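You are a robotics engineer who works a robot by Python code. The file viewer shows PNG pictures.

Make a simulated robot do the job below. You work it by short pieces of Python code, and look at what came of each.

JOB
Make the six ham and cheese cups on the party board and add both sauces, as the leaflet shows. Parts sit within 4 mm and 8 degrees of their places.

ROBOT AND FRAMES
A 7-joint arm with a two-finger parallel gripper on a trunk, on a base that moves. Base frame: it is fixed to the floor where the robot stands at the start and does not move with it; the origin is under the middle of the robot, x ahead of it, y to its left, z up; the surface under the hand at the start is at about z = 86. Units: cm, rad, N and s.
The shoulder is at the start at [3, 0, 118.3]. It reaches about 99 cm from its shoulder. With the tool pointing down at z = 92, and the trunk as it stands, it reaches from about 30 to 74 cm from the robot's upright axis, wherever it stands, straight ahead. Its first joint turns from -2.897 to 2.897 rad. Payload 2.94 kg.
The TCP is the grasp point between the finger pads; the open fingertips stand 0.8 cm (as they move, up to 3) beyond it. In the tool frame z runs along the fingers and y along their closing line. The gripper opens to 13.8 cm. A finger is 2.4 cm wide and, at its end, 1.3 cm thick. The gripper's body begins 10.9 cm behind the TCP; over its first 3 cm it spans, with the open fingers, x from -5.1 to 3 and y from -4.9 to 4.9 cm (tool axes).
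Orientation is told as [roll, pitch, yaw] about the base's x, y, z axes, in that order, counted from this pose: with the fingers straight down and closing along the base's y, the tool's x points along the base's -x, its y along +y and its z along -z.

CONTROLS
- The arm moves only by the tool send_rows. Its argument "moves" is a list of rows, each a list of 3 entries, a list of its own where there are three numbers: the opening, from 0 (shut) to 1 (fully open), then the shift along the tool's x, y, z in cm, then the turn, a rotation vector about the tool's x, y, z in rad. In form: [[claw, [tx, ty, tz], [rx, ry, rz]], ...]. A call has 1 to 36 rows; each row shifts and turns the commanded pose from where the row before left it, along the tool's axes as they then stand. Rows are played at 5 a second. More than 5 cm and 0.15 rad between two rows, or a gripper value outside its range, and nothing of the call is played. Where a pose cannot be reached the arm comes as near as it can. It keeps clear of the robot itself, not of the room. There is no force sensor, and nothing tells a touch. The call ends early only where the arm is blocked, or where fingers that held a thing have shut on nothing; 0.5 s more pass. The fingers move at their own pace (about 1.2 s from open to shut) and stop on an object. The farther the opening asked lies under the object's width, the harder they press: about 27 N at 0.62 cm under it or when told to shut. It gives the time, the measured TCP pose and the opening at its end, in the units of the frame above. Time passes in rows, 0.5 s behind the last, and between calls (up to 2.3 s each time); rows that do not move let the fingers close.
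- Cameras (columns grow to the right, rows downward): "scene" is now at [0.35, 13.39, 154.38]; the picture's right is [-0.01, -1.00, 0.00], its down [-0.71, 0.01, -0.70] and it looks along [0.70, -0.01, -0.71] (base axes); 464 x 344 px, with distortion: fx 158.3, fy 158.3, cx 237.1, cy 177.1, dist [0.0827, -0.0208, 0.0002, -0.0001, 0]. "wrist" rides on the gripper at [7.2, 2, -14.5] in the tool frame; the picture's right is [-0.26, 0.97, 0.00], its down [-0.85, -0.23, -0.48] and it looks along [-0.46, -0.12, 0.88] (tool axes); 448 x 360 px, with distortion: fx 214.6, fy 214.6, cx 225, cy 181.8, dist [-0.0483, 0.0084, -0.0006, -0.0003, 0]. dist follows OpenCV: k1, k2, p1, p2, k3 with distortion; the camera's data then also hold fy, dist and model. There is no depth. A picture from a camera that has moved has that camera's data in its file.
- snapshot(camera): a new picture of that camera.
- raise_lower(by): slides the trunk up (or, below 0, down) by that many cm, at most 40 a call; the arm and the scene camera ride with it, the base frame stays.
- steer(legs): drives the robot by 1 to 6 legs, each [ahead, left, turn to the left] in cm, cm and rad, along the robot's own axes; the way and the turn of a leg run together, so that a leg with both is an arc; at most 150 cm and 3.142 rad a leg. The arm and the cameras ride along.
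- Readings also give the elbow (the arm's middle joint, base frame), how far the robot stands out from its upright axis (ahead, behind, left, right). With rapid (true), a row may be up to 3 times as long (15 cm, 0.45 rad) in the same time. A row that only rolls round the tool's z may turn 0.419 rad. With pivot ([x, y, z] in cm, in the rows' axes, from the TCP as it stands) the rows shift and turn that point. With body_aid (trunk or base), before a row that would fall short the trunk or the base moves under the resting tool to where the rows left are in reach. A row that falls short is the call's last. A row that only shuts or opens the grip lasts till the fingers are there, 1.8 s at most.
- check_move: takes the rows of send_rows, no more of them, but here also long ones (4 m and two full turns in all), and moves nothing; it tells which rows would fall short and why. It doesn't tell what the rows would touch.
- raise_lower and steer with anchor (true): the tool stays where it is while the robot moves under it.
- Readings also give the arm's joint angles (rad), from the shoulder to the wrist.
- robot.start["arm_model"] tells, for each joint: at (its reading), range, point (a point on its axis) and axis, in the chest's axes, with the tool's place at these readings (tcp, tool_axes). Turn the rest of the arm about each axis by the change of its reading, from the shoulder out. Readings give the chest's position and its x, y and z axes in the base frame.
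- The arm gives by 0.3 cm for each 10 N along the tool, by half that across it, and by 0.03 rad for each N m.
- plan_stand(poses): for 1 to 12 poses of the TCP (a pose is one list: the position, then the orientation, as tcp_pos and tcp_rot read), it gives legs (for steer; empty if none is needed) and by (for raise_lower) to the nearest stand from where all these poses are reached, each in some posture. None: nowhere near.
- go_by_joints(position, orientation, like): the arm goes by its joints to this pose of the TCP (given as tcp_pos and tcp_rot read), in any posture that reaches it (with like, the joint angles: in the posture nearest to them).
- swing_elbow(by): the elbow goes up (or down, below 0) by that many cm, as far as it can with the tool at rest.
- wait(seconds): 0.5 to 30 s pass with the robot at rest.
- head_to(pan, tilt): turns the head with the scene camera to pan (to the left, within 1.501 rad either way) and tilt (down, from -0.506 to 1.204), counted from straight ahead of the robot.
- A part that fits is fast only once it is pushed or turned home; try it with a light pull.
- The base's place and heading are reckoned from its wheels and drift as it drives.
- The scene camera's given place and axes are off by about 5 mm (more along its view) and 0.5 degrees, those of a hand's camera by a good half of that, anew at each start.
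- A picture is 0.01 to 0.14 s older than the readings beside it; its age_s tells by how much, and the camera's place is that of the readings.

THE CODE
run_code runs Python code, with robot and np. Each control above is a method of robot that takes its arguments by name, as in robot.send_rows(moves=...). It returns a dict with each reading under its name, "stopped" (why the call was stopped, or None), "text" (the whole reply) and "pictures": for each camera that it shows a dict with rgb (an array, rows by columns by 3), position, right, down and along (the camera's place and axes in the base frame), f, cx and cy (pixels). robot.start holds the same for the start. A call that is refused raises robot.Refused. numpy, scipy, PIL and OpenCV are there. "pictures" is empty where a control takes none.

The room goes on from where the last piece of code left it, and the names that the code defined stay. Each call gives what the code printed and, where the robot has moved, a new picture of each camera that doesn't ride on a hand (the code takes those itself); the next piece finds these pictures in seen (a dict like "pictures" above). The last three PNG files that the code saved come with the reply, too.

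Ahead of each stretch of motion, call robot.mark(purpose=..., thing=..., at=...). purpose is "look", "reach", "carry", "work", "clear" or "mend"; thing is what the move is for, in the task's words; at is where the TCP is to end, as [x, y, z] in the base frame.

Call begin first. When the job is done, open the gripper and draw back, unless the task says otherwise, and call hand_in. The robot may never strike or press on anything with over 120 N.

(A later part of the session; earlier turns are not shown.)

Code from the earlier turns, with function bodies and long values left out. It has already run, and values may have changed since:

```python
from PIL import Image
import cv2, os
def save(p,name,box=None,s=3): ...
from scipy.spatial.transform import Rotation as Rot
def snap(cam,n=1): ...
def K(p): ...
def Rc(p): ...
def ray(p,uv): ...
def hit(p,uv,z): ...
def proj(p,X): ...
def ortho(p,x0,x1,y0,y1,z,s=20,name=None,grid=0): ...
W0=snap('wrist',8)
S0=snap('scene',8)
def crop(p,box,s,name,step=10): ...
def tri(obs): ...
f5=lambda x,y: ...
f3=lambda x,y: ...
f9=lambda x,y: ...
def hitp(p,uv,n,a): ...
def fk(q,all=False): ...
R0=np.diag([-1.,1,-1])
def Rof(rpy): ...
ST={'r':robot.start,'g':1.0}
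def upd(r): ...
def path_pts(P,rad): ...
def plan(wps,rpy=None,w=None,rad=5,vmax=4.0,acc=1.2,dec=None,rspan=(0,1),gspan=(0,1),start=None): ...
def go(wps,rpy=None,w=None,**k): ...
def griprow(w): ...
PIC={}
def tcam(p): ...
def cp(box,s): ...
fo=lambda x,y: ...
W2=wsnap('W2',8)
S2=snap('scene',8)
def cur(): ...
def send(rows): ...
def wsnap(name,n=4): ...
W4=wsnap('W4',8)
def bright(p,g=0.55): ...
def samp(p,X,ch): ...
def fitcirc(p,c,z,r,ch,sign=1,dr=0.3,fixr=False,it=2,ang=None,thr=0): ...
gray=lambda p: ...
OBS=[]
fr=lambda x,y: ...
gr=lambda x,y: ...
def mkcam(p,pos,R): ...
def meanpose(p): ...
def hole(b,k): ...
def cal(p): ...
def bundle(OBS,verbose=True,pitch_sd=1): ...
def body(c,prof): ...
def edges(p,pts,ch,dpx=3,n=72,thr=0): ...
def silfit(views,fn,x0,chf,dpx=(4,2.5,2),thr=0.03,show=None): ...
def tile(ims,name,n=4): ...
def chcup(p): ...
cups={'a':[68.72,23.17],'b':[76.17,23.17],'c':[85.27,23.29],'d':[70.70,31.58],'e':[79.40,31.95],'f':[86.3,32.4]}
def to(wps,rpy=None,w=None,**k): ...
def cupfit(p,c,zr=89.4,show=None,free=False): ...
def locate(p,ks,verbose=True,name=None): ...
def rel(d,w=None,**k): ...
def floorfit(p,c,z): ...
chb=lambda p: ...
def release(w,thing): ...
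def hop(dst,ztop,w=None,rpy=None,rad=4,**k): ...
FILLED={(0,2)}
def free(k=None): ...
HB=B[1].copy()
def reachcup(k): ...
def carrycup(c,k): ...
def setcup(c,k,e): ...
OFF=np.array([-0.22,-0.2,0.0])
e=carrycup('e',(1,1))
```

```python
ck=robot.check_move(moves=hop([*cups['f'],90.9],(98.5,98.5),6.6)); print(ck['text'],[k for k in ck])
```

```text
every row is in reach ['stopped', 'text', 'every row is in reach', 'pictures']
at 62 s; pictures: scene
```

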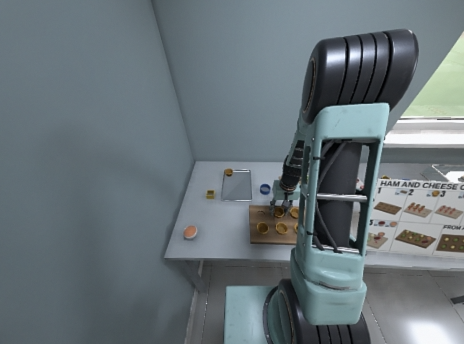

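```python
release(6.4,'pastry cup')
reachcup('f')
e=carrycup('f',(1,0))
```

```text
t 62.2 pos [56.68, 7.96, 92.24] rot [0.002, 0.0, -0.002] w 6.42 stopped None
   meas-cmd [-0.23 -0.23 -0.01] [ 0.  1. -2.] | cmd-fk [ 15.96  14.31 118.39] [-1.37 -0.95 -0.45] chest [15.76, 14.13, 118.44]
t 66.0 pos [86.29, 32.3, 93.75] rot [0.003, -0.002, -0.005] w 6.67 stopped None
   meas-cmd [-0.1  -0.18 -0.05] [ 1. -1. -5.] | cmd-fk [ 15.99  14.29 118.33] [ 0.77 -1.66 -2.33] chest [15.8, 14.11, 118.23]
(array([86.08, 32.24,  2.54]), np.float64(0.43332236691306747), 72) [-0.13 -0.05]
t 67.4 pos [86.16, 32.3, 90.78] rot [0.003, -0.002, -0.005] w 6.67 stopped None
   meas-cmd [-0.1  -0.13 -0.12] [ 1. -1. -5.] | cmd-fk [ 16.01  14.33 118.41] [ 2.19 -1.61 -4.21] chest [15.8, 14.12, 118.23]
(array([86.1 , 32.32,  2.55]), np.float64(0.5493936433058195), 72) [-0.01  0.09]
t 67.9 pos [86.16, 32.31, 90.79] rot [0.003, -0.002, -0.005] w 5.13 stopped None
   meas-cmd [-0.1  -0.12 -0.11] [ 1. -1. -5.] | cmd-fk [ 16.05  14.2  118.41] [ 2.2  -1.61 -2.21] chest [15.8, 14.11, 118.23]
in hand [-0.01  0.02] (array([86.1 , 32.26,  2.56]), np.float64(0.44517093483466397), 71)
t 71.6 pos [56.99, 16.12, 93.92] rot [0.003, -0.002, -0.005] w 5.13 stopped None
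   meas-cmd [-0.09 -0.08 -0.08] [ 1. -1. -5.] | cmd-fk [ 15.93  14.14 118.27] [ 1.48 -3.31 -1.52] chest [15.82, 14.12, 118.19]
fit (array([56.99, 16.12,  2.56]), np.float64(0.5553835060711307), 68) in hand [-0.03  0.03] shift [0. 0. 0.] err [-0.14 -0.1 ]
at 72 s; pictures: scene, b.png, a.png
```

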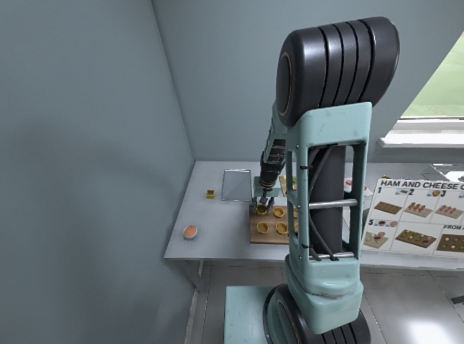

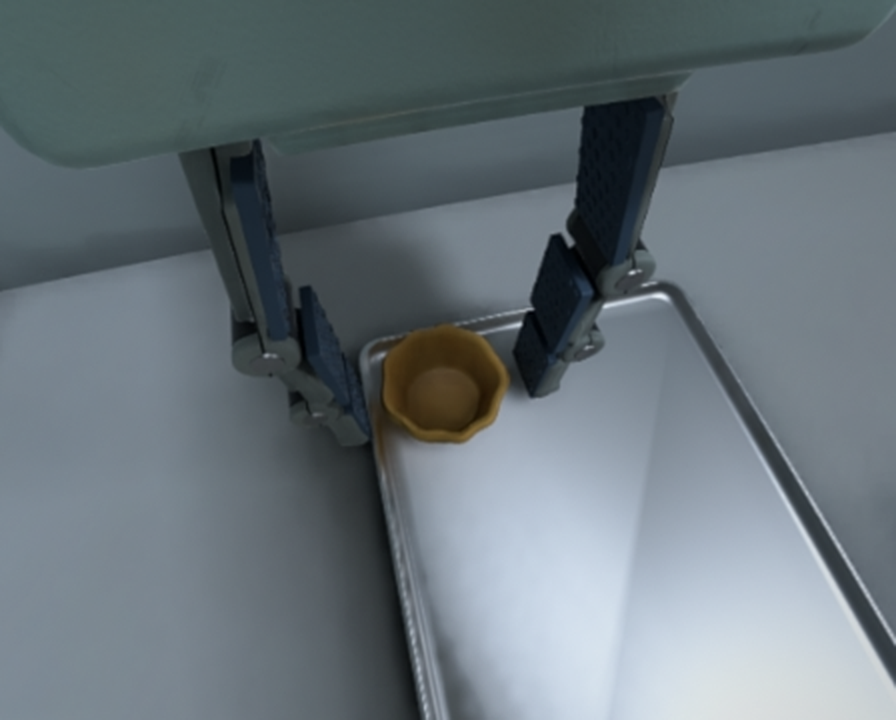

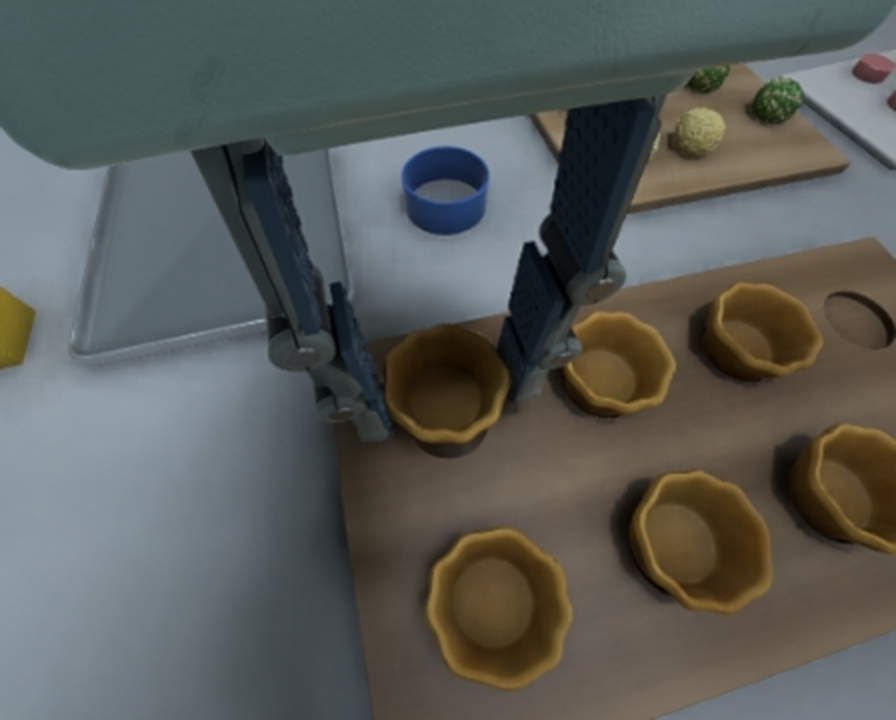

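```python
p=cal(PIC['Pf']); h=hole(HB,(1,0))
f=fitcirc(p,h,h[2],1.96,gray(p),1,0.28,fixr=True,it=3,ang=np.linspace(np.pi-1.1,np.pi+.6,40)); print(f[0]-h,f[2:4])
s=(f[0]-h)[:2]; locate(p,[(1,3)])
e2=e+np.clip(s,-.15,.15); print(e2)
print(setcup('f',(1,0),e2*0.75))
C,RC,B,cams,rf,ro=bundle(OBS,False); HB=B[1].copy()
def cm(n): return cams[n] if n in cams else cal(PIC[n])
def chham(p):
    f=p['rgb'].astype(float); return -f[...,1]/100
r3=lambda x,y,s=3:(447-((x+.5)/s-.5),359-((y+.5)/s-.5))
hams={}
sh=[]
for k,n,uv,vs in [(1,'W3',(1217,333),'W3 Qd Pd'),(2,'W3',(1177,283),'W3 Pd'),(3,'W3',(1242,281),'W3 Pd'),(4,'W2',(1003,446),'W2 W3 Qd Pd'),(5,'W2',(1036,408),'W2 Qd Pd'),(6,'W2',(994,362),'W2 W3')]:
    c=hit(cm(n),r3(*uv),87.3)
    f=silfit([cm(v) for v in vs.split()],lambda x:body(x[:3],[(0,x[3]),(x[4],x[3])]),[c[0],c[1],86.7,1.5,1.2],chham,show=sh); print(k,f); hams[k]=f[0][:2]
tile(sh,'b.png',6)
```

```text
[0.01 0.01 0.  ] (np.float64(0.002280792435683354), np.int64(40))
   hole (1, 3) [-0.05  0.11] 1.93 0.020 74 False
[-0.12 -0.09]
t 72.9 pos [56.88, 15.76, 92.13] rot [0.003, -0.002, -0.005] w 5.13 stopped None
   meas-cmd [-0.11 -0.37 -0.12] [ 1. -1. -5.] | cmd-fk [ 15.96  14.39 118.32] [ 1.3  -2.62 -4.64] chest [15.8, 14.12, 118.2]
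fit (array([56.9 , 15.79,  2.57]), np.float64(0.4954998170691809), 72) in hand [-0.    0.01] shift [0. 0. 0.] err [-0.05  0.23] rim z 90.831423585681
(array([-0.05,  0.23]), np.float64(90.831423585681))
mount [-0.14 -0.13  0.19] [-3.47  0.54 -1.19] sd [0.09 0.03 0.18] [0.72 1.02 1.06]
finger [1.18 0.68 2.68 3.27 3.98 7.3  0.13] [-0.049, 0.037, 0.035, -0.033, -0.017]
board [[52.619, 4.147, 88.461, -0.024, 8.008], [52.529, 4.114, 88.461, -0.025, 8.008]] [0.19 0.01] [0.11 0.07 0.   0.09 0.03 0.  ]
rms 0.3437192338014572 0.05836434029000519
1 (array([ 74.3 , -30.57,  87.09,   1.4 ,   1.18]), np.float64(0.12226178130153187), 216)
2 (array([ 79.3 , -31.11,  87.05,   1.41,   1.17]), np.float64(0.1965741706256665), 144)
3 (array([ 78.41, -36.2 ,  87.01,   1.41,   1.23]), np.float64(0.1926262106981511), 124)
4 (array([ 71.5 , -36.6 ,  87.11,   1.41,   1.13]), np.float64(0.10649727280278398), 264)
5 (array([ 74.18, -41.32,  87.23,   1.4 ,   1.09]), np.float64(0.19650543266429565), 209)
6 (array([ 80.19, -40.74,  87.03,   1.43,   1.01]), np.float64(0.11490122898086952), 143)
at 73 s; pictures: scene, a.png, b.png
```

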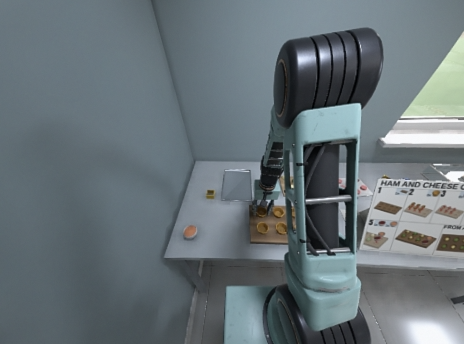

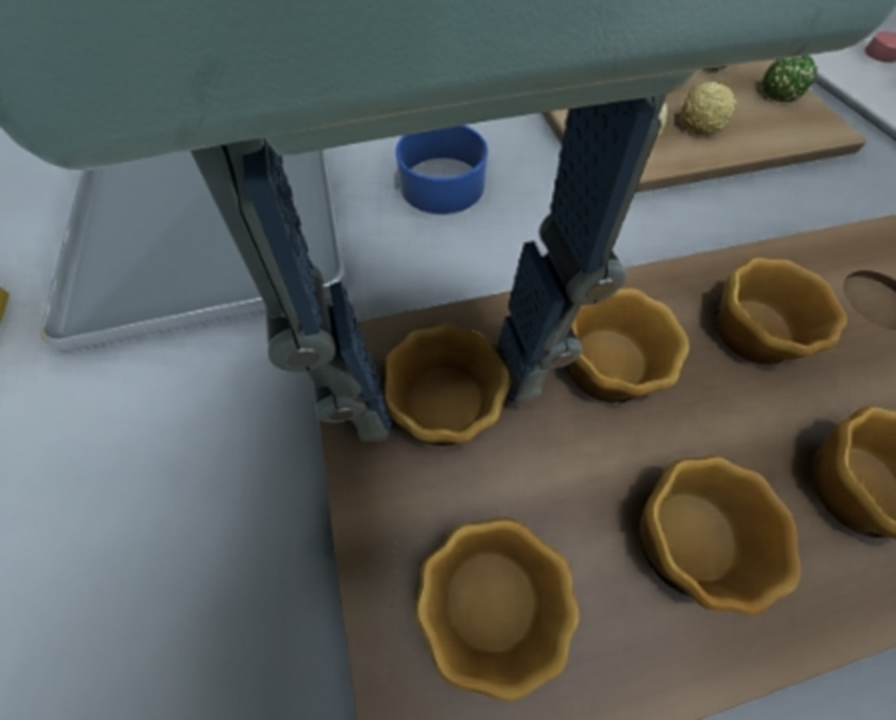

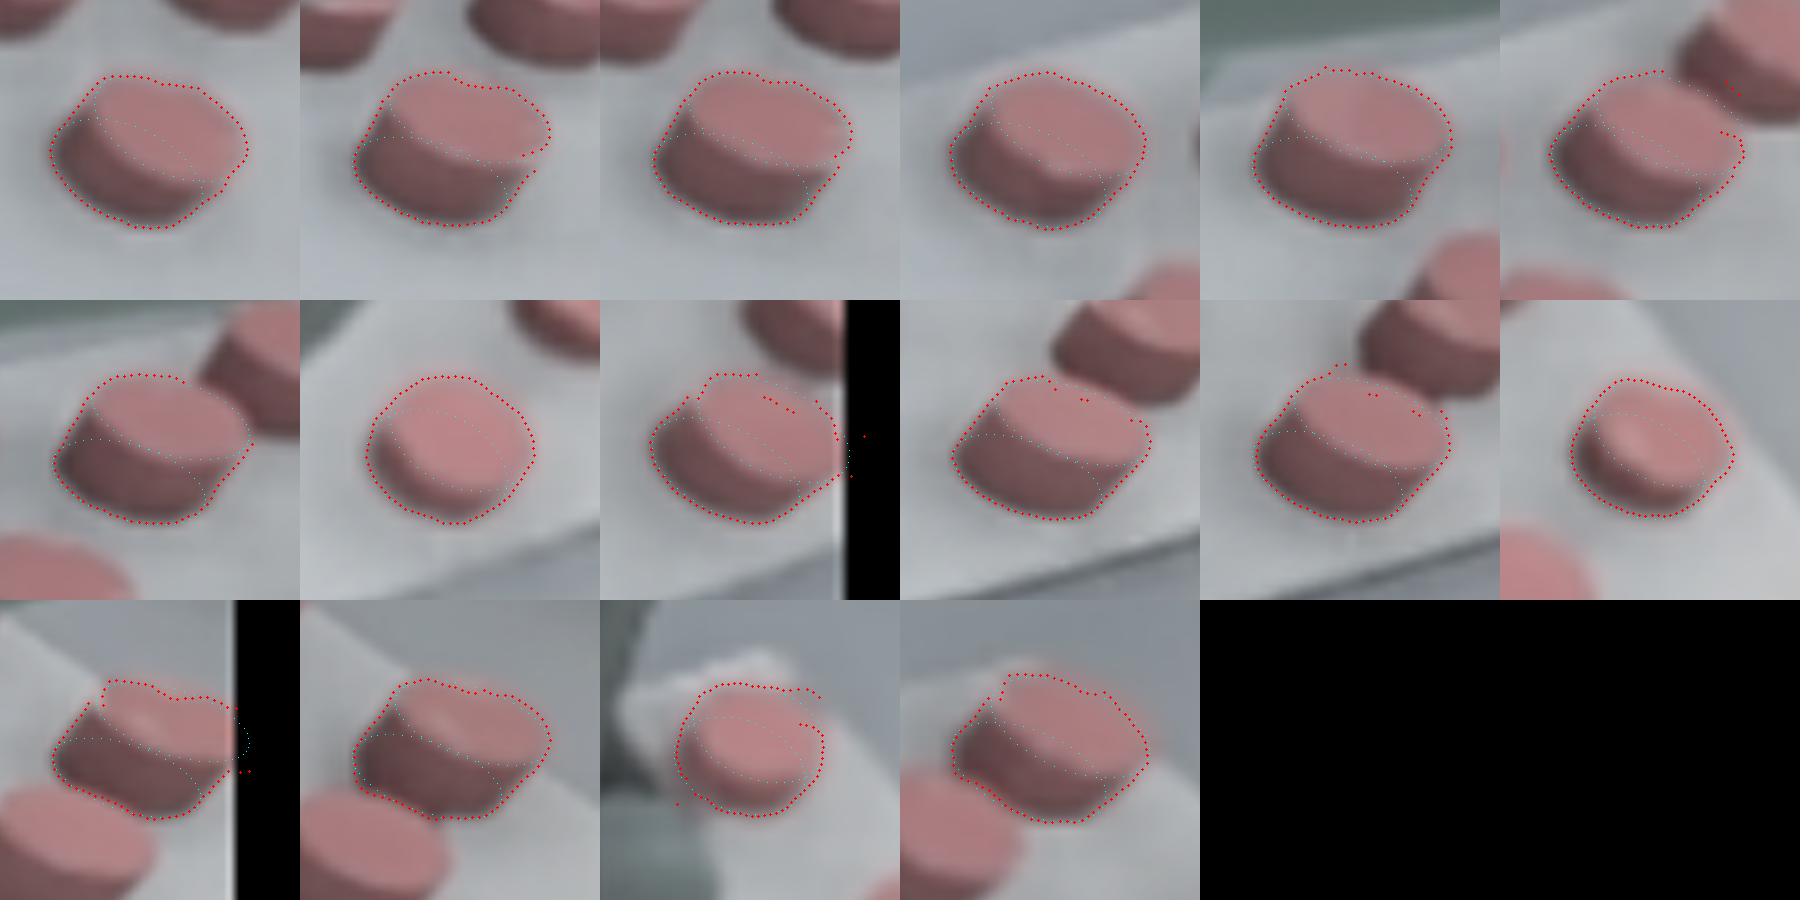

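```python
print('top corner',*tri([(cm('W0'),f3(699,868)),(cm('W1'),r3(693,216)),(cm('W2'),r3(1183,431))]))
print('prop',hit(cm('W2'),r3(1018,592),86.6),hit(cm('W7'),r3(812,180,2),86.6))
ct=mkcam(W0,C,RC); ex=np.array([1.,0,0])
for uv in [(100,251),(10,200),(1270,72),(1340,15),(400,208),(1040,108),(420,232),(1020,135)]: print(uv,hitp(ct,r3(*uv),ex,ex*3))
im=crop(S0,(320,95,400,185),11,None)
def mark3(p,im,box,s,X,col):
    for q in proj(p,X).reshape(-1,2): cv2.circle(im,(int((q[0]-box[0]+.5)*s),int((q[1]-box[1]+.5)*s)),3,col,-1)
T=lambda X:np.array(X,float)@R0.T+[38.61,-19.5,116.65]
mark3(S0,im,(320,95),11,T([[x,y,z] for x in(-3,3) for y in(-7,7) for z in(-13,-19)]),(255,0,0))
mark3(S0,im,(320,95),11,T([C,C-3*RC[:,2]]),(0,255,0))
Image.fromarray(im).save('a.png')
CUP={}
for k in FILLED:
    h=hole(HB,k); L=[]
    for n in ('Qd','Pe','Qe','Pf','Qf'):
        p=cm(n); uv=proj(p,h+[0,0,2.5])
        if not(35<uv[0]<410 and 35<uv[1]<280) or (k==(1,0) and n!='Qf') or (k==(1,1) and n in('Qd','Pe')): continue
        f=silfit([p],lambda x:body([x[0],x[1],90.96],[(0,2.55),(-1,2.1)]),h[:2],chcup); L.append((n,(f[0]-h[:2]).round(2).tolist()))
    print(k,L)
```

```text
top corner [ 57.16 -23.39 112.62] [array([-0.14, -0.33]), array([ 0.37, -0.28]), array([-0.51,  0.64])]
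prop [ 59.6  -31.87  86.6 ] [ 59.55 -31.82  86.6 ]
(100, 251) [  3.     4.37 -11.82]
(10, 200) [  3.     4.58 -12.2 ]
(1270, 72) [  3.    -4.19 -11.76]
(1340, 15) [  3.    -4.48 -12.13]
(400, 208) [  3.     2.57 -11.72]
(1040, 108) [  3.    -2.1  -11.72]
(420, 232) [  3.     2.5  -11.53]
(1020, 135) [  3.    -2.03 -11.52]
(0, 1) [('Pe', [0.14, -0.09]), ('Qe', [0.13, -0.11]), ('Pf', [0.17, 0.06]), ('Qf', [0.18, -0.06])]
(1, 2) [('Qd', [-0.11, -0.02]), ('Pe', [-0.08, 0.03]), ('Qe', [-0.07, -0.01]), ('Pf', [-0.03, 0.06]), ('Qf', [0.0, -0.08])]
(0, 0) [('Pf', [0.05, 0.17]), ('Qf', [0.06, 0.05])]
(1, 1) [('Qe', [0.02, -0.09]), ('Pf', [0.01, -0.03]), ('Qf', [0.07, -0.13])]
(0, 2) [('Qd', [0.08, -0.0]), ('Pe', [0.12, 0.14]), ('Qe', [0.12, 0.13])]
(1, 0) [('Qf', [-0.0, -0.21])]
at 73 s; pictures: a.png
```

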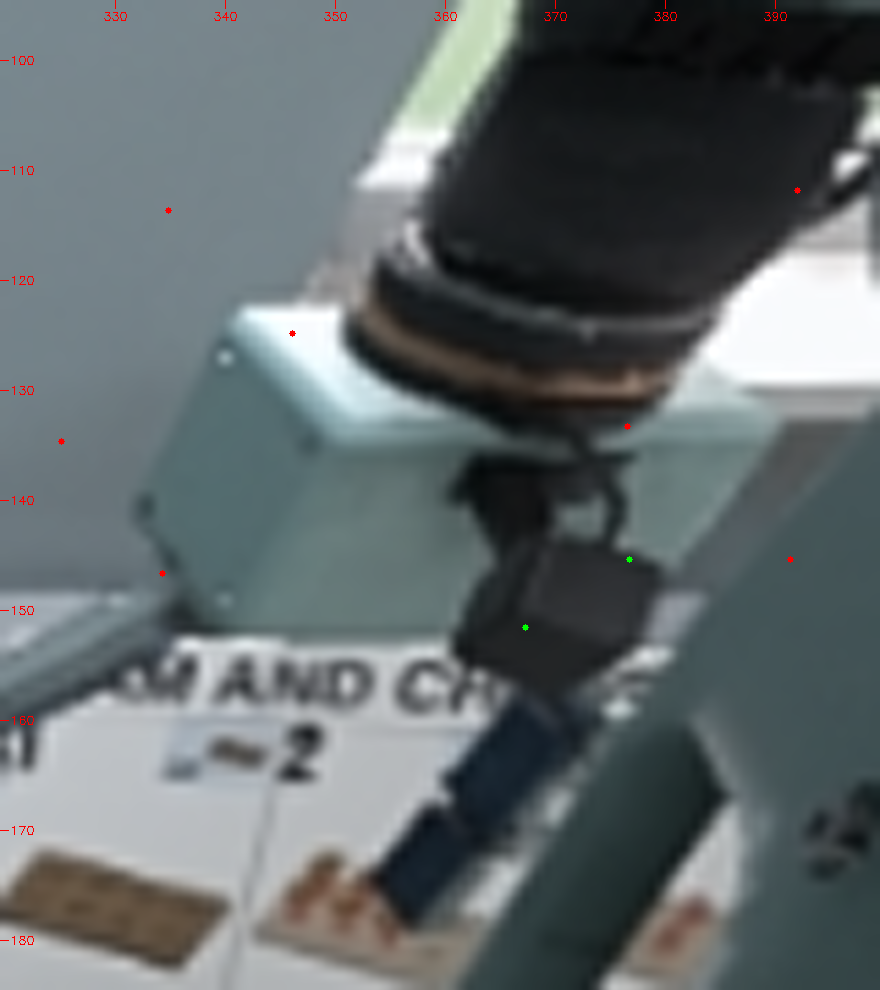

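```python
print('red',*tri([(cm('W2'),r3(750,309)),(cm('W1'),r3(565,226)),(cm('W4'),r3(1238,124))]))
for uv in [(0,413),(290,362),(420,337),(700,288),(860,262),(1000,238)]: print('wall',hit(cm('W2'),r3(*uv),86.4))
print('corner',hit(cm('Ge'),r3(17,207,2),86.4),hit(cm('Ge'),r3(0,258,2),86.4))
PH=np.linspace(-np.pi/2,np.pi/2,17)
def ball(c,r): return body(c,[(r*np.sin(a),r*np.cos(a)) for a in PH])
def chball(p):
    f=p['rgb'].astype(float); return 6*(f[...,1]-0.65*f[...,0]-0.35*f[...,2])/(f.sum(2)/3+20)
balls={};sh=[]
for k,uv,vs in [('y1',(597,513),'W2 W4 W5 Qe'),('y2',(665,498),'W2 W4 Pf'),('y3',(556,436),'W2 W4 W3'),('g1',(624,447),'W2 W4 W5'),('g2',(706,410),'W2 W4'),('g3',(762,451),'W2 W3 Pf')]:
    c=hit(cm('W2'),r3(*uv),89.2)
    f=silfit([cm(v) for v in vs.split()],lambda x:ball(x[:3],x[3]),[*c,1.7],chball,show=sh); print(k,f); balls[k]=f[0]
tile(sh,'b.png',6)
a=crop(W4,(10,285,70,335),10,None)[::-1,::-1]; b=crop(S2,(176,220,206,245),20,None); c=crop(W2,(182,240,212,265),20,None)[::-1,::-1]
Image.fromarray(np.hstack([a,b,c])).save('a.png')
print(*tri([(S0,f5(143,356)),(S2,(190,231.3))]))
```

```text
red [ 90.53 -20.58  89.31] [array([0.02, 0.38]), array([-0.  , -0.36]), array([-0.13,  0.03])]
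wall [99.7  48.52 86.4 ]
wall [98.32 21.81 86.4 ]
wall [98.11  9.6  86.4 ]
wall [ 97.42 -18.01  86.4 ]
wall [ 96.98 -35.13  86.4 ]
wall [ 96.93 -51.53  86.4 ]
corner [99.69 55.04 86.4 ] [95.24 55.09 86.4 ]
y1 (array([73.29, -2.6 , 88.69,  1.73]), np.float64(0.37363525348314397), 257)
y2 (array([73.26, -7.94, 88.66,  1.71]), np.float64(0.39249295205692647), 211)
y3 (array([81.19, -0.92, 88.69,  1.71]), np.float64(0.36733135036255504), 214)
g1 (array([78.72, -6.01, 88.51,  1.61]), np.float64(0.3577886681100324), 193)
g2 (array([ 80.67, -13.4 ,  88.69,   1.57]), np.float64(0.22724111405582192), 134)
g3 (array([ 75.43, -16.61,  88.66,   1.59]), np.float64(0.26676540751932976), 194)
[48.3  47.05 89.46] [array([-0.35,  0.22]), array([ 0.37, -0.29])]
at 73 s; pictures: b.png, a.png
```

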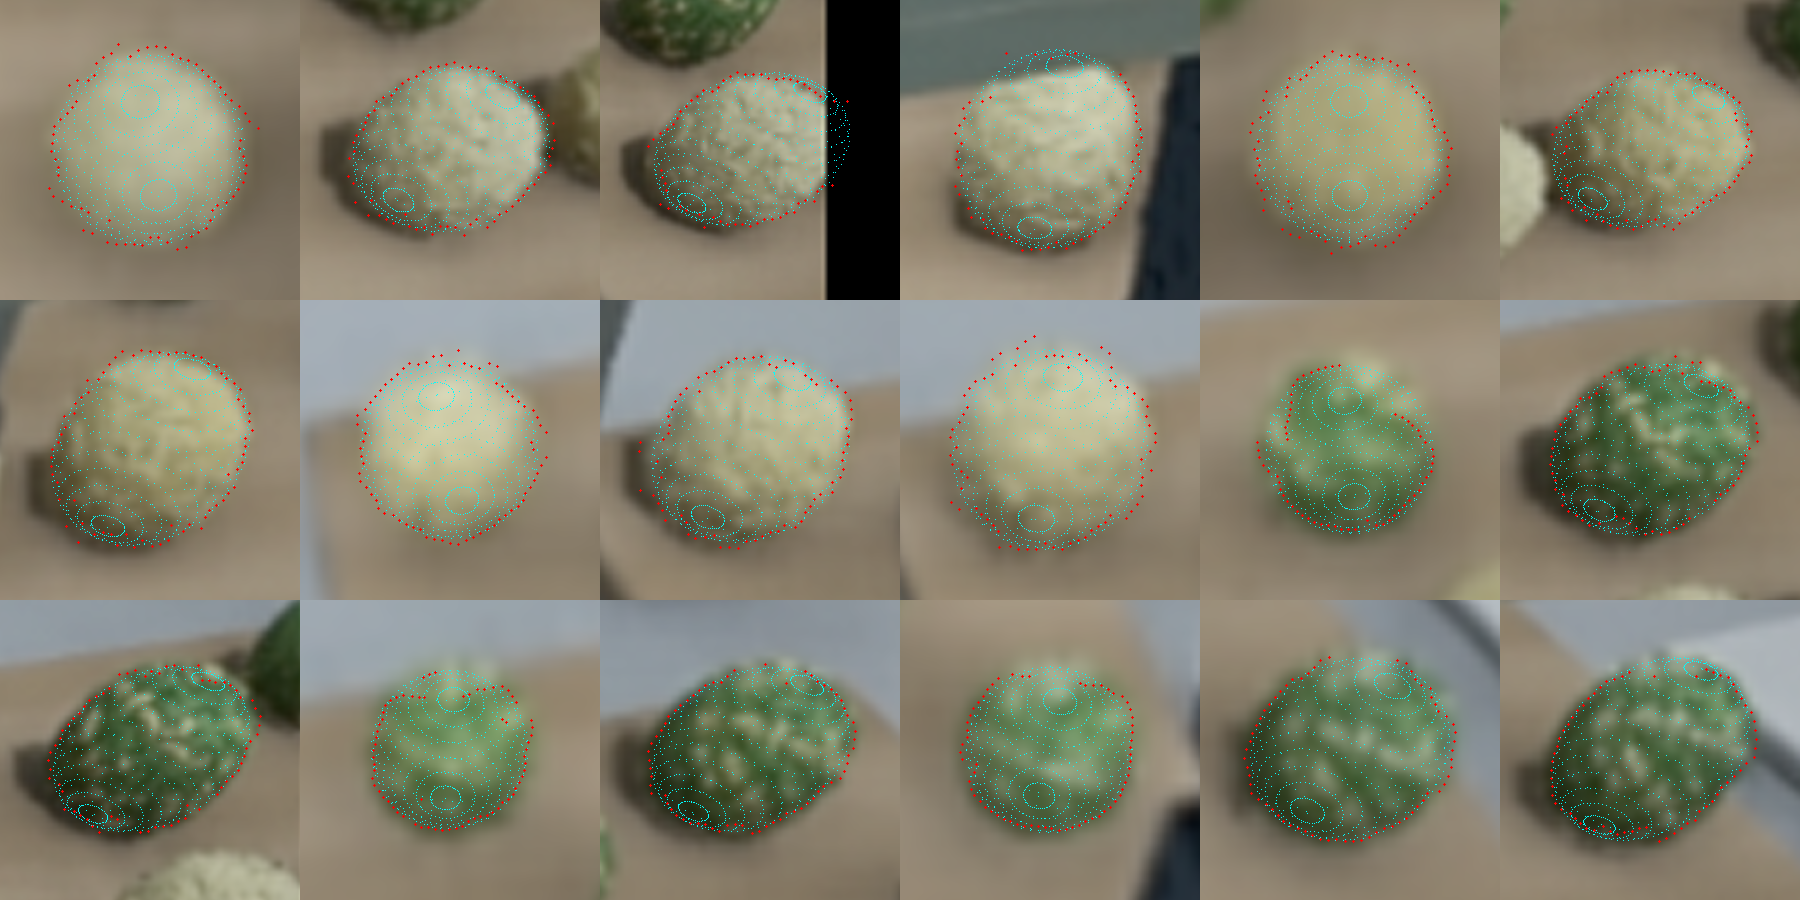

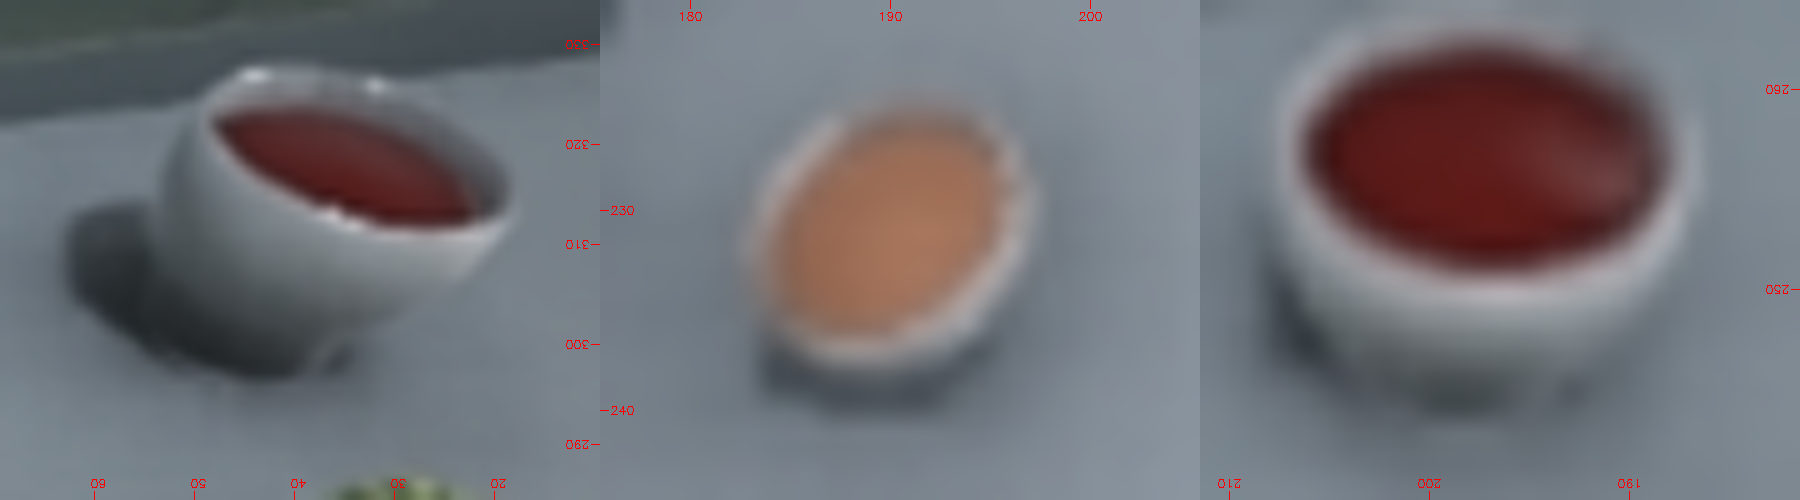

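```python
CUP={(0,0):[0.04,0.13],(0,1):[0.14,-0.05],(0,2):[0.09,0.06],(1,0):[-0.02,-0.15],(1,1):[0.02,-0.08],(1,2):[-0.08,0.0]}
release(6.4,'pastry cup')
YAW=-0.87
def rpyaw(y,pitch=0): return (Rot.from_euler('xyz',[0.002,-0.001,0])*Rot.from_euler('xyz',[0,pitch,y])).as_euler('xyz')
robot.mark(purpose='reach',thing='ham',at=[74.3,-30.6,90.7])
p0=cur()[0]+OFF
send(to([[p0[0],p0[1],100],[69,15,100.5]],rpyaw(YAW),4.1,rad=3.5,rspan=(.24,1),gspan=(.3,.8),acc=0.9,vmax=2.3))
r0=ST['r']
r=upd(robot.steer(legs=[[2.3,-29.1,0]])); print(r['text']); print(r0['robot x, y, heading'])
```

```text
t 73.4 pos [56.87, 15.75, 92.13] rot [0.003, -0.002, -0.005] w 6.4 stopped None
   meas-cmd [-0.12 -0.38 -0.12] [ 1. -1. -5.] | cmd-fk [ 15.93  14.39 118.28] [ 1.54 -3.59 -4.64] chest [15.8, 14.11, 118.19]
t 76.1 pos [69.13, 14.91, 100.38] rot [0.002, 0.0, -0.875] w 4.1 stopped None
   meas-cmd [-0.09 -0.29 -0.12] [-0.71 -0.53 -5.  ] | cmd-fk [ 15.93  14.25 118.39] [-0.33  0.43 -1.5 ] chest [15.8, 14.11, 118.26]
t 79.2 pos [71.44, -13.66, 100.38] rot [0.005, 0.001, -0.871] w 4.1 stopped None
t: 79.2
tcp_pos: [71.44, -13.66, 100.38]
tcp_rot: [0.005, 0.001, -0.871]
gripper_width: 4.1
joint angles: [-0.365, 0.579, -0.463, 1.735, 0.319, 0.902, 0.639]
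elbow: [42.34, -8.14, 146.81]
trunk travel left (down, up): [-40.3, 5.1]
robot x, y, heading: [18.1, -14.46, 0.001]
stands out: [58.8, 28.3, 28.3, 28.3]
chest position: [18.09, -14.72, 118.34]
chest axes: [[1.0, 0.0009, 0.0001], [-0.0009, 1.0, -0.0002], [-0.0001, 0.0002, 1.0]]
head pan, tilt: [-0.014, 0.792]
[16.05, 14.13, -0.001]
at 79 s; pictures: scene
```

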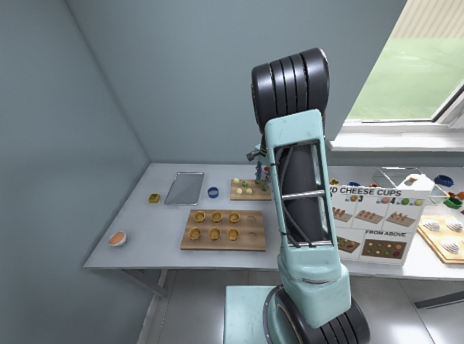

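```python
P=wsnap('B0',8); t=meanpose(P)[0]; print(t)
ST['cmd']=(np.array([t[0],t[1],100.5]),ST['cmd'][1]); OFF=np.array([0,0,-0.08])
p=cal(P); save(P['rgb'][::-1,::-1],'a.png',None,3)
locate(p,[(1,3),(0,3)])
def chham(p):
    f=p['rgb'].astype(float); return (0.35*f[...,0]-f[...,1])/100
sh=[]
ZH=87.07
def hamfit(p,c,zb=ZH,show=None,ch=None): return silfit([p],lambda x:body([x[0],x[1],zb],[(0,x[2]),(1.2,x[2])]),[c[0],c[1],1.4],ch or chham,dpx=(5,3,2),show=show)
for k in hams: f=hamfit(p,hams[k],show=sh); print(k,f,f[0][:2]-hams[k])
for k in balls:
    try: f=silfit([p],lambda x:ball([x[0],x[1],88.68],x[2]),[*balls[k][:2],1.65],chball,show=sh); print(k,f,f[0][:2]-balls[k][:2])
    except Exception as ex_: print(k,'-')
tile(sh,'b.png',6)
```

```text
[ 71.46 -13.69 100.35]
   hole (1, 3) [0.02 0.25] 1.96 0.010 66 True
1 (array([ 74.29, -30.28,   1.39]), np.float64(0.1296453754200213), 50) [-0.01  0.29]
2 (array([ 79.22, -30.74,   1.4 ]), np.float64(0.11145967959109271), 72) [-0.08  0.37]
3 (array([ 78.3 , -35.77,   1.41]), np.float64(0.19645564495694856), 72) [-0.1   0.43]
4 (array([ 72.01, -37.64,   1.46]), np.float64(0.2391165223288283), 27) [ 0.5  -1.04]
5 (array([ 74.61, -40.91,   1.02]), np.float64(0.25704304736200356), 61) [0.43 0.41]
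6 (array([ 80.02, -40.31,   1.38]), np.float64(0.17918611345099578), 72) [-0.17  0.42]
y1 (array([73.31, -2.33,  1.73]), np.float64(0.2532680369385307), 72) [0.01 0.27]
y2 (array([73.23, -7.66,  1.7 ]), np.float64(0.25876746137975104), 72) [-0.03  0.28]
y3 (array([81.19, -0.75,  1.74]), np.float64(0.4281967190858822), 72) [0.   0.17]
g1 (array([78.68, -5.73,  1.65]), np.float64(0.22319100605558617), 65) [-0.05  0.29]
g2 (array([ 80.64, -13.19,   1.64]), np.float64(0.4922223608136136), 60) [-0.03  0.21]
g3 (array([ 75.35, -16.53,   1.51]), np.float64(0.4134087086100635), 51) [-0.09  0.08]
at 79 s; pictures: a.png, b.png
```

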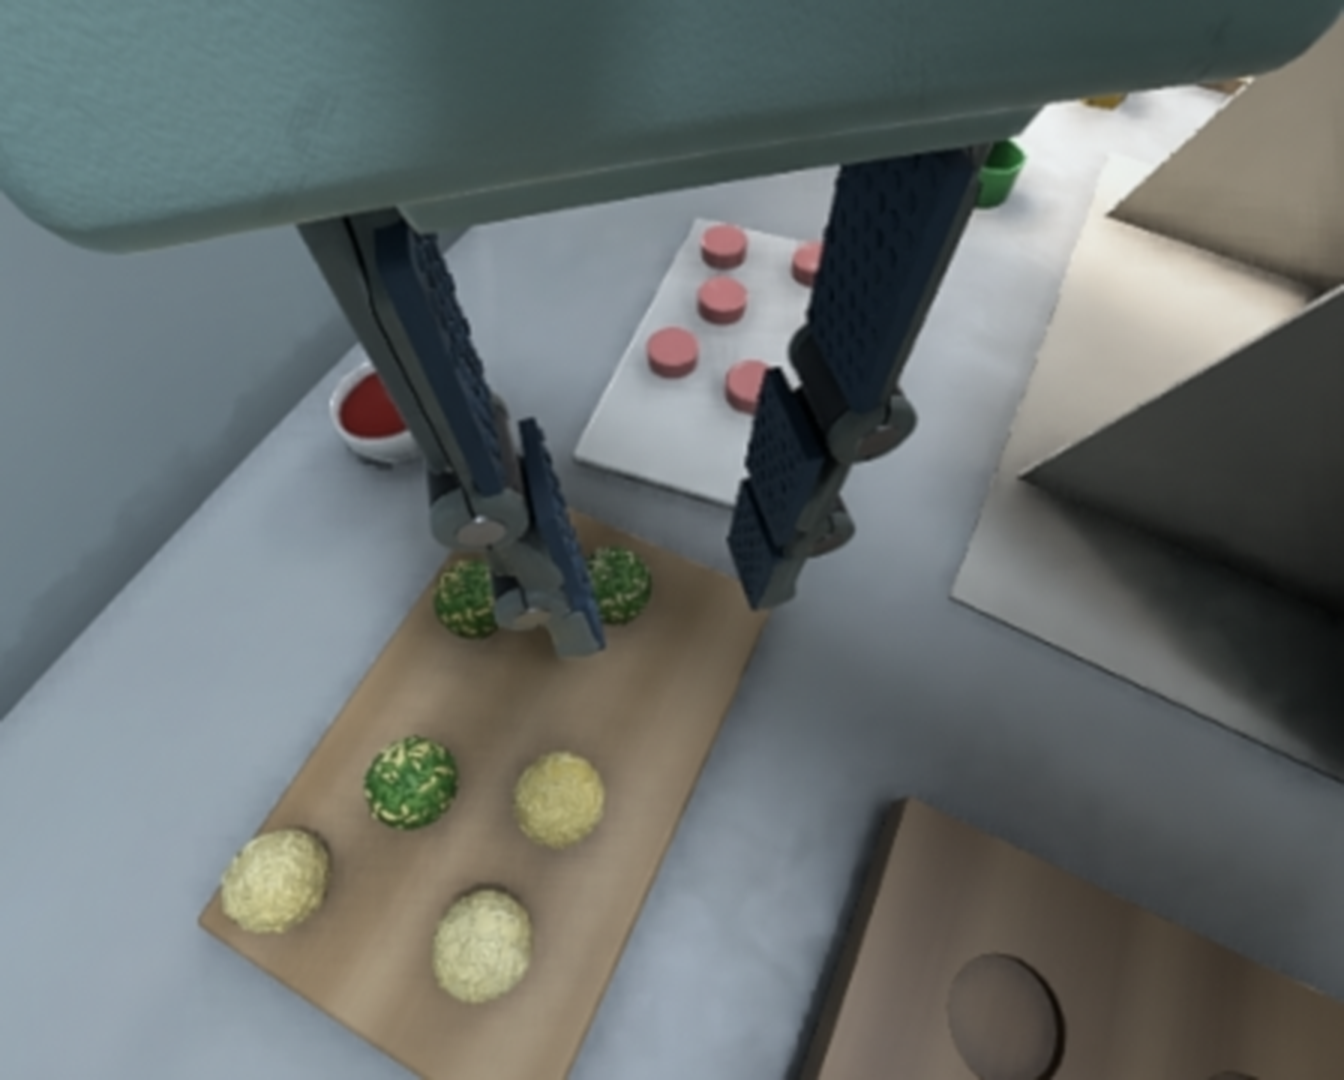

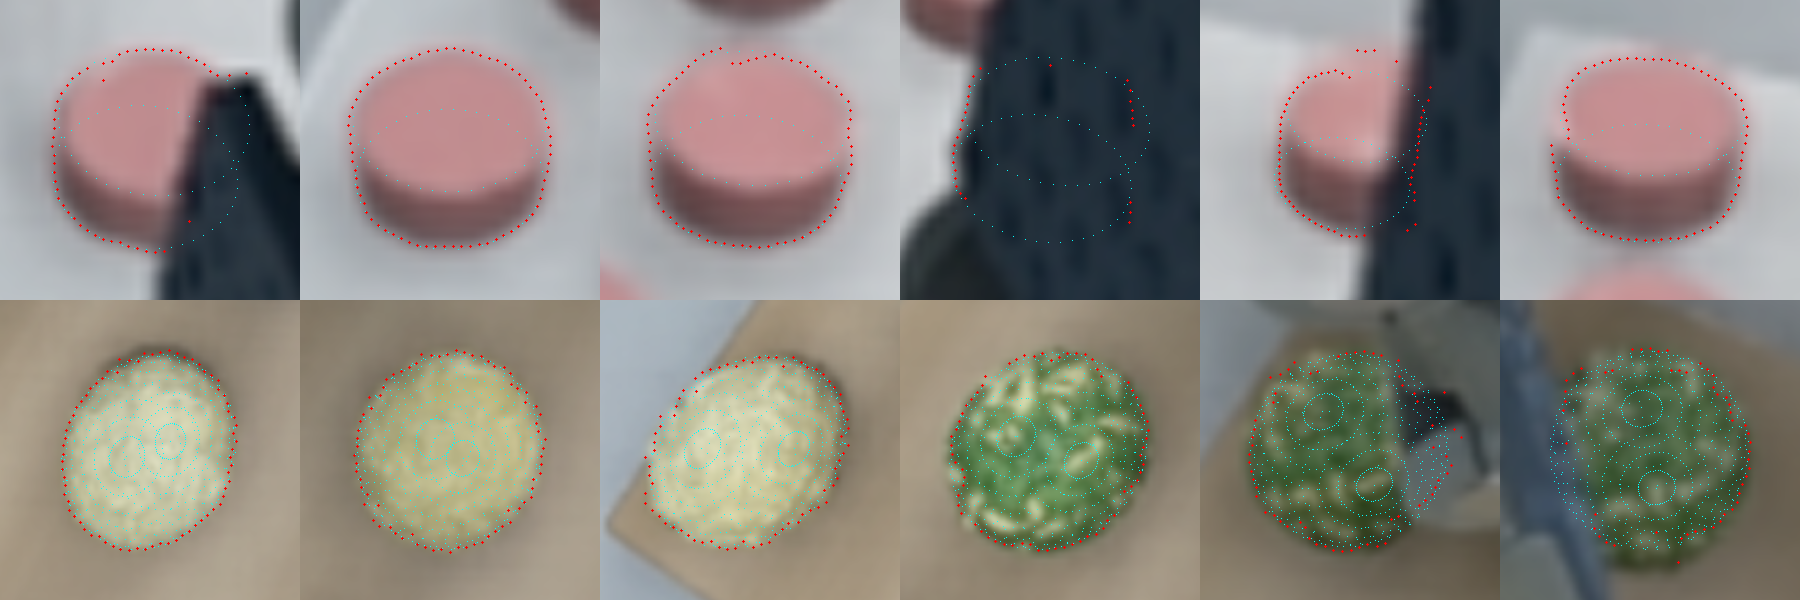

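```python
SHF=np.array([0,0.26]); HB[:2]+=SHF
for k in hams: hams[k]=hams[k]+[-0.08,0.38]
for k in balls: balls[k][:2]+=SHF
RPY=rpyaw(YAW)
robot.mark(purpose='reach',thing='ham',at=[*hams[1].round(2),90.7])
send(to([[*hams[1],97],[*hams[1],92.8]],RPY,4.1,rad=4,acc=0.9,dec=0.7,vmax=3.6))
P=wsnap('hF1',8); p=cal(P); t=meanpose(P)[0]; print(t)
save(P['rgb'][::-1,::-1],'a.png',None,3)
def chred(p):
    f=p['rgb'].astype(float); return (f[...,0]-f[...,1])/60
sh=[]
for k in hams: f=hamfit(p,hams[k]); print(k,f,f[0][:2]-hams[k])
for k in (1,2,3):
  for ch in (chham,chred):
    print(k,silfit([p,cm('B0')],lambda x:body(x[:3],[(0,x[3]),(x[4],x[3])]),[*hams[k],87.07,1.4,1.2],ch,show=sh))
tile(sh,'b.png',4)
crop(bright(P),(170,125,290,205),10,'c.png')
```

```text
t 81.7 pos [74.11, -30.3, 92.78] rot [0.005, 0.003, -0.871] w 4.1 stopped None
   meas-cmd [-0.11 -0.11 -0.1 ] [ 3.52 -0.89 -1.01] | cmd-fk [ 18.27 -14.44 118.37] [-0.34  1.22 -1.75] chest [18.09, -14.76, 118.34]
[ 74.17 -30.34  92.76]
1 (array([ 74.31, -30.34,   1.41]), np.float64(0.277406780374605), 72) [ 0.09 -0.15]
2 (array([ 79.12, -30.41,   1.56]), np.float64(0.3605104703107429), 43) [-0.1   0.32]
3 (array([ 78.3 , -35.81,   1.39]), np.float64(0.3553832505654668), 71) [-0.03  0.01]
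4 (array([ 71.56, -36.08,   1.66]), np.float64(0.49594519585605923), 46) [0.14 0.15]
5 (array([ 74.32, -41.24,   1.35]), np.float64(0.18207141478256972), 36) [ 0.22 -0.3 ]
6 (array([ 80.06, -40.38,   1.4 ]), np.float64(0.15059121991694724), 72) [-0.05 -0.03]
1 (array([ 74.32, -30.37,  86.99,   1.42,   1.15]), np.float64(0.2143408095905528), 123)
1 (array([ 74.32, -30.51,  86.94,   1.44,   1.02]), np.float64(0.2505057424338162), 120)
2 (array([ 79.09, -30.49,  87.5 ,   1.47,   0.93]), np.float64(0.20048175754412512), 106)
2 (array([ 79.36, -31.15,  86.68,   1.41,   1.12]), np.float64(0.10311247523192435), 86)
3 (array([ 78.32, -35.83,  87.1 ,   1.44,   1.  ]), np.float64(0.11502836231930047), 141)
3 (array([ 78.35, -35.97,  86.99,   1.43,   1.09]), np.float64(0.20058827638102628), 144)
at 82 s; pictures: scene, a.png, b.png, c.png
```

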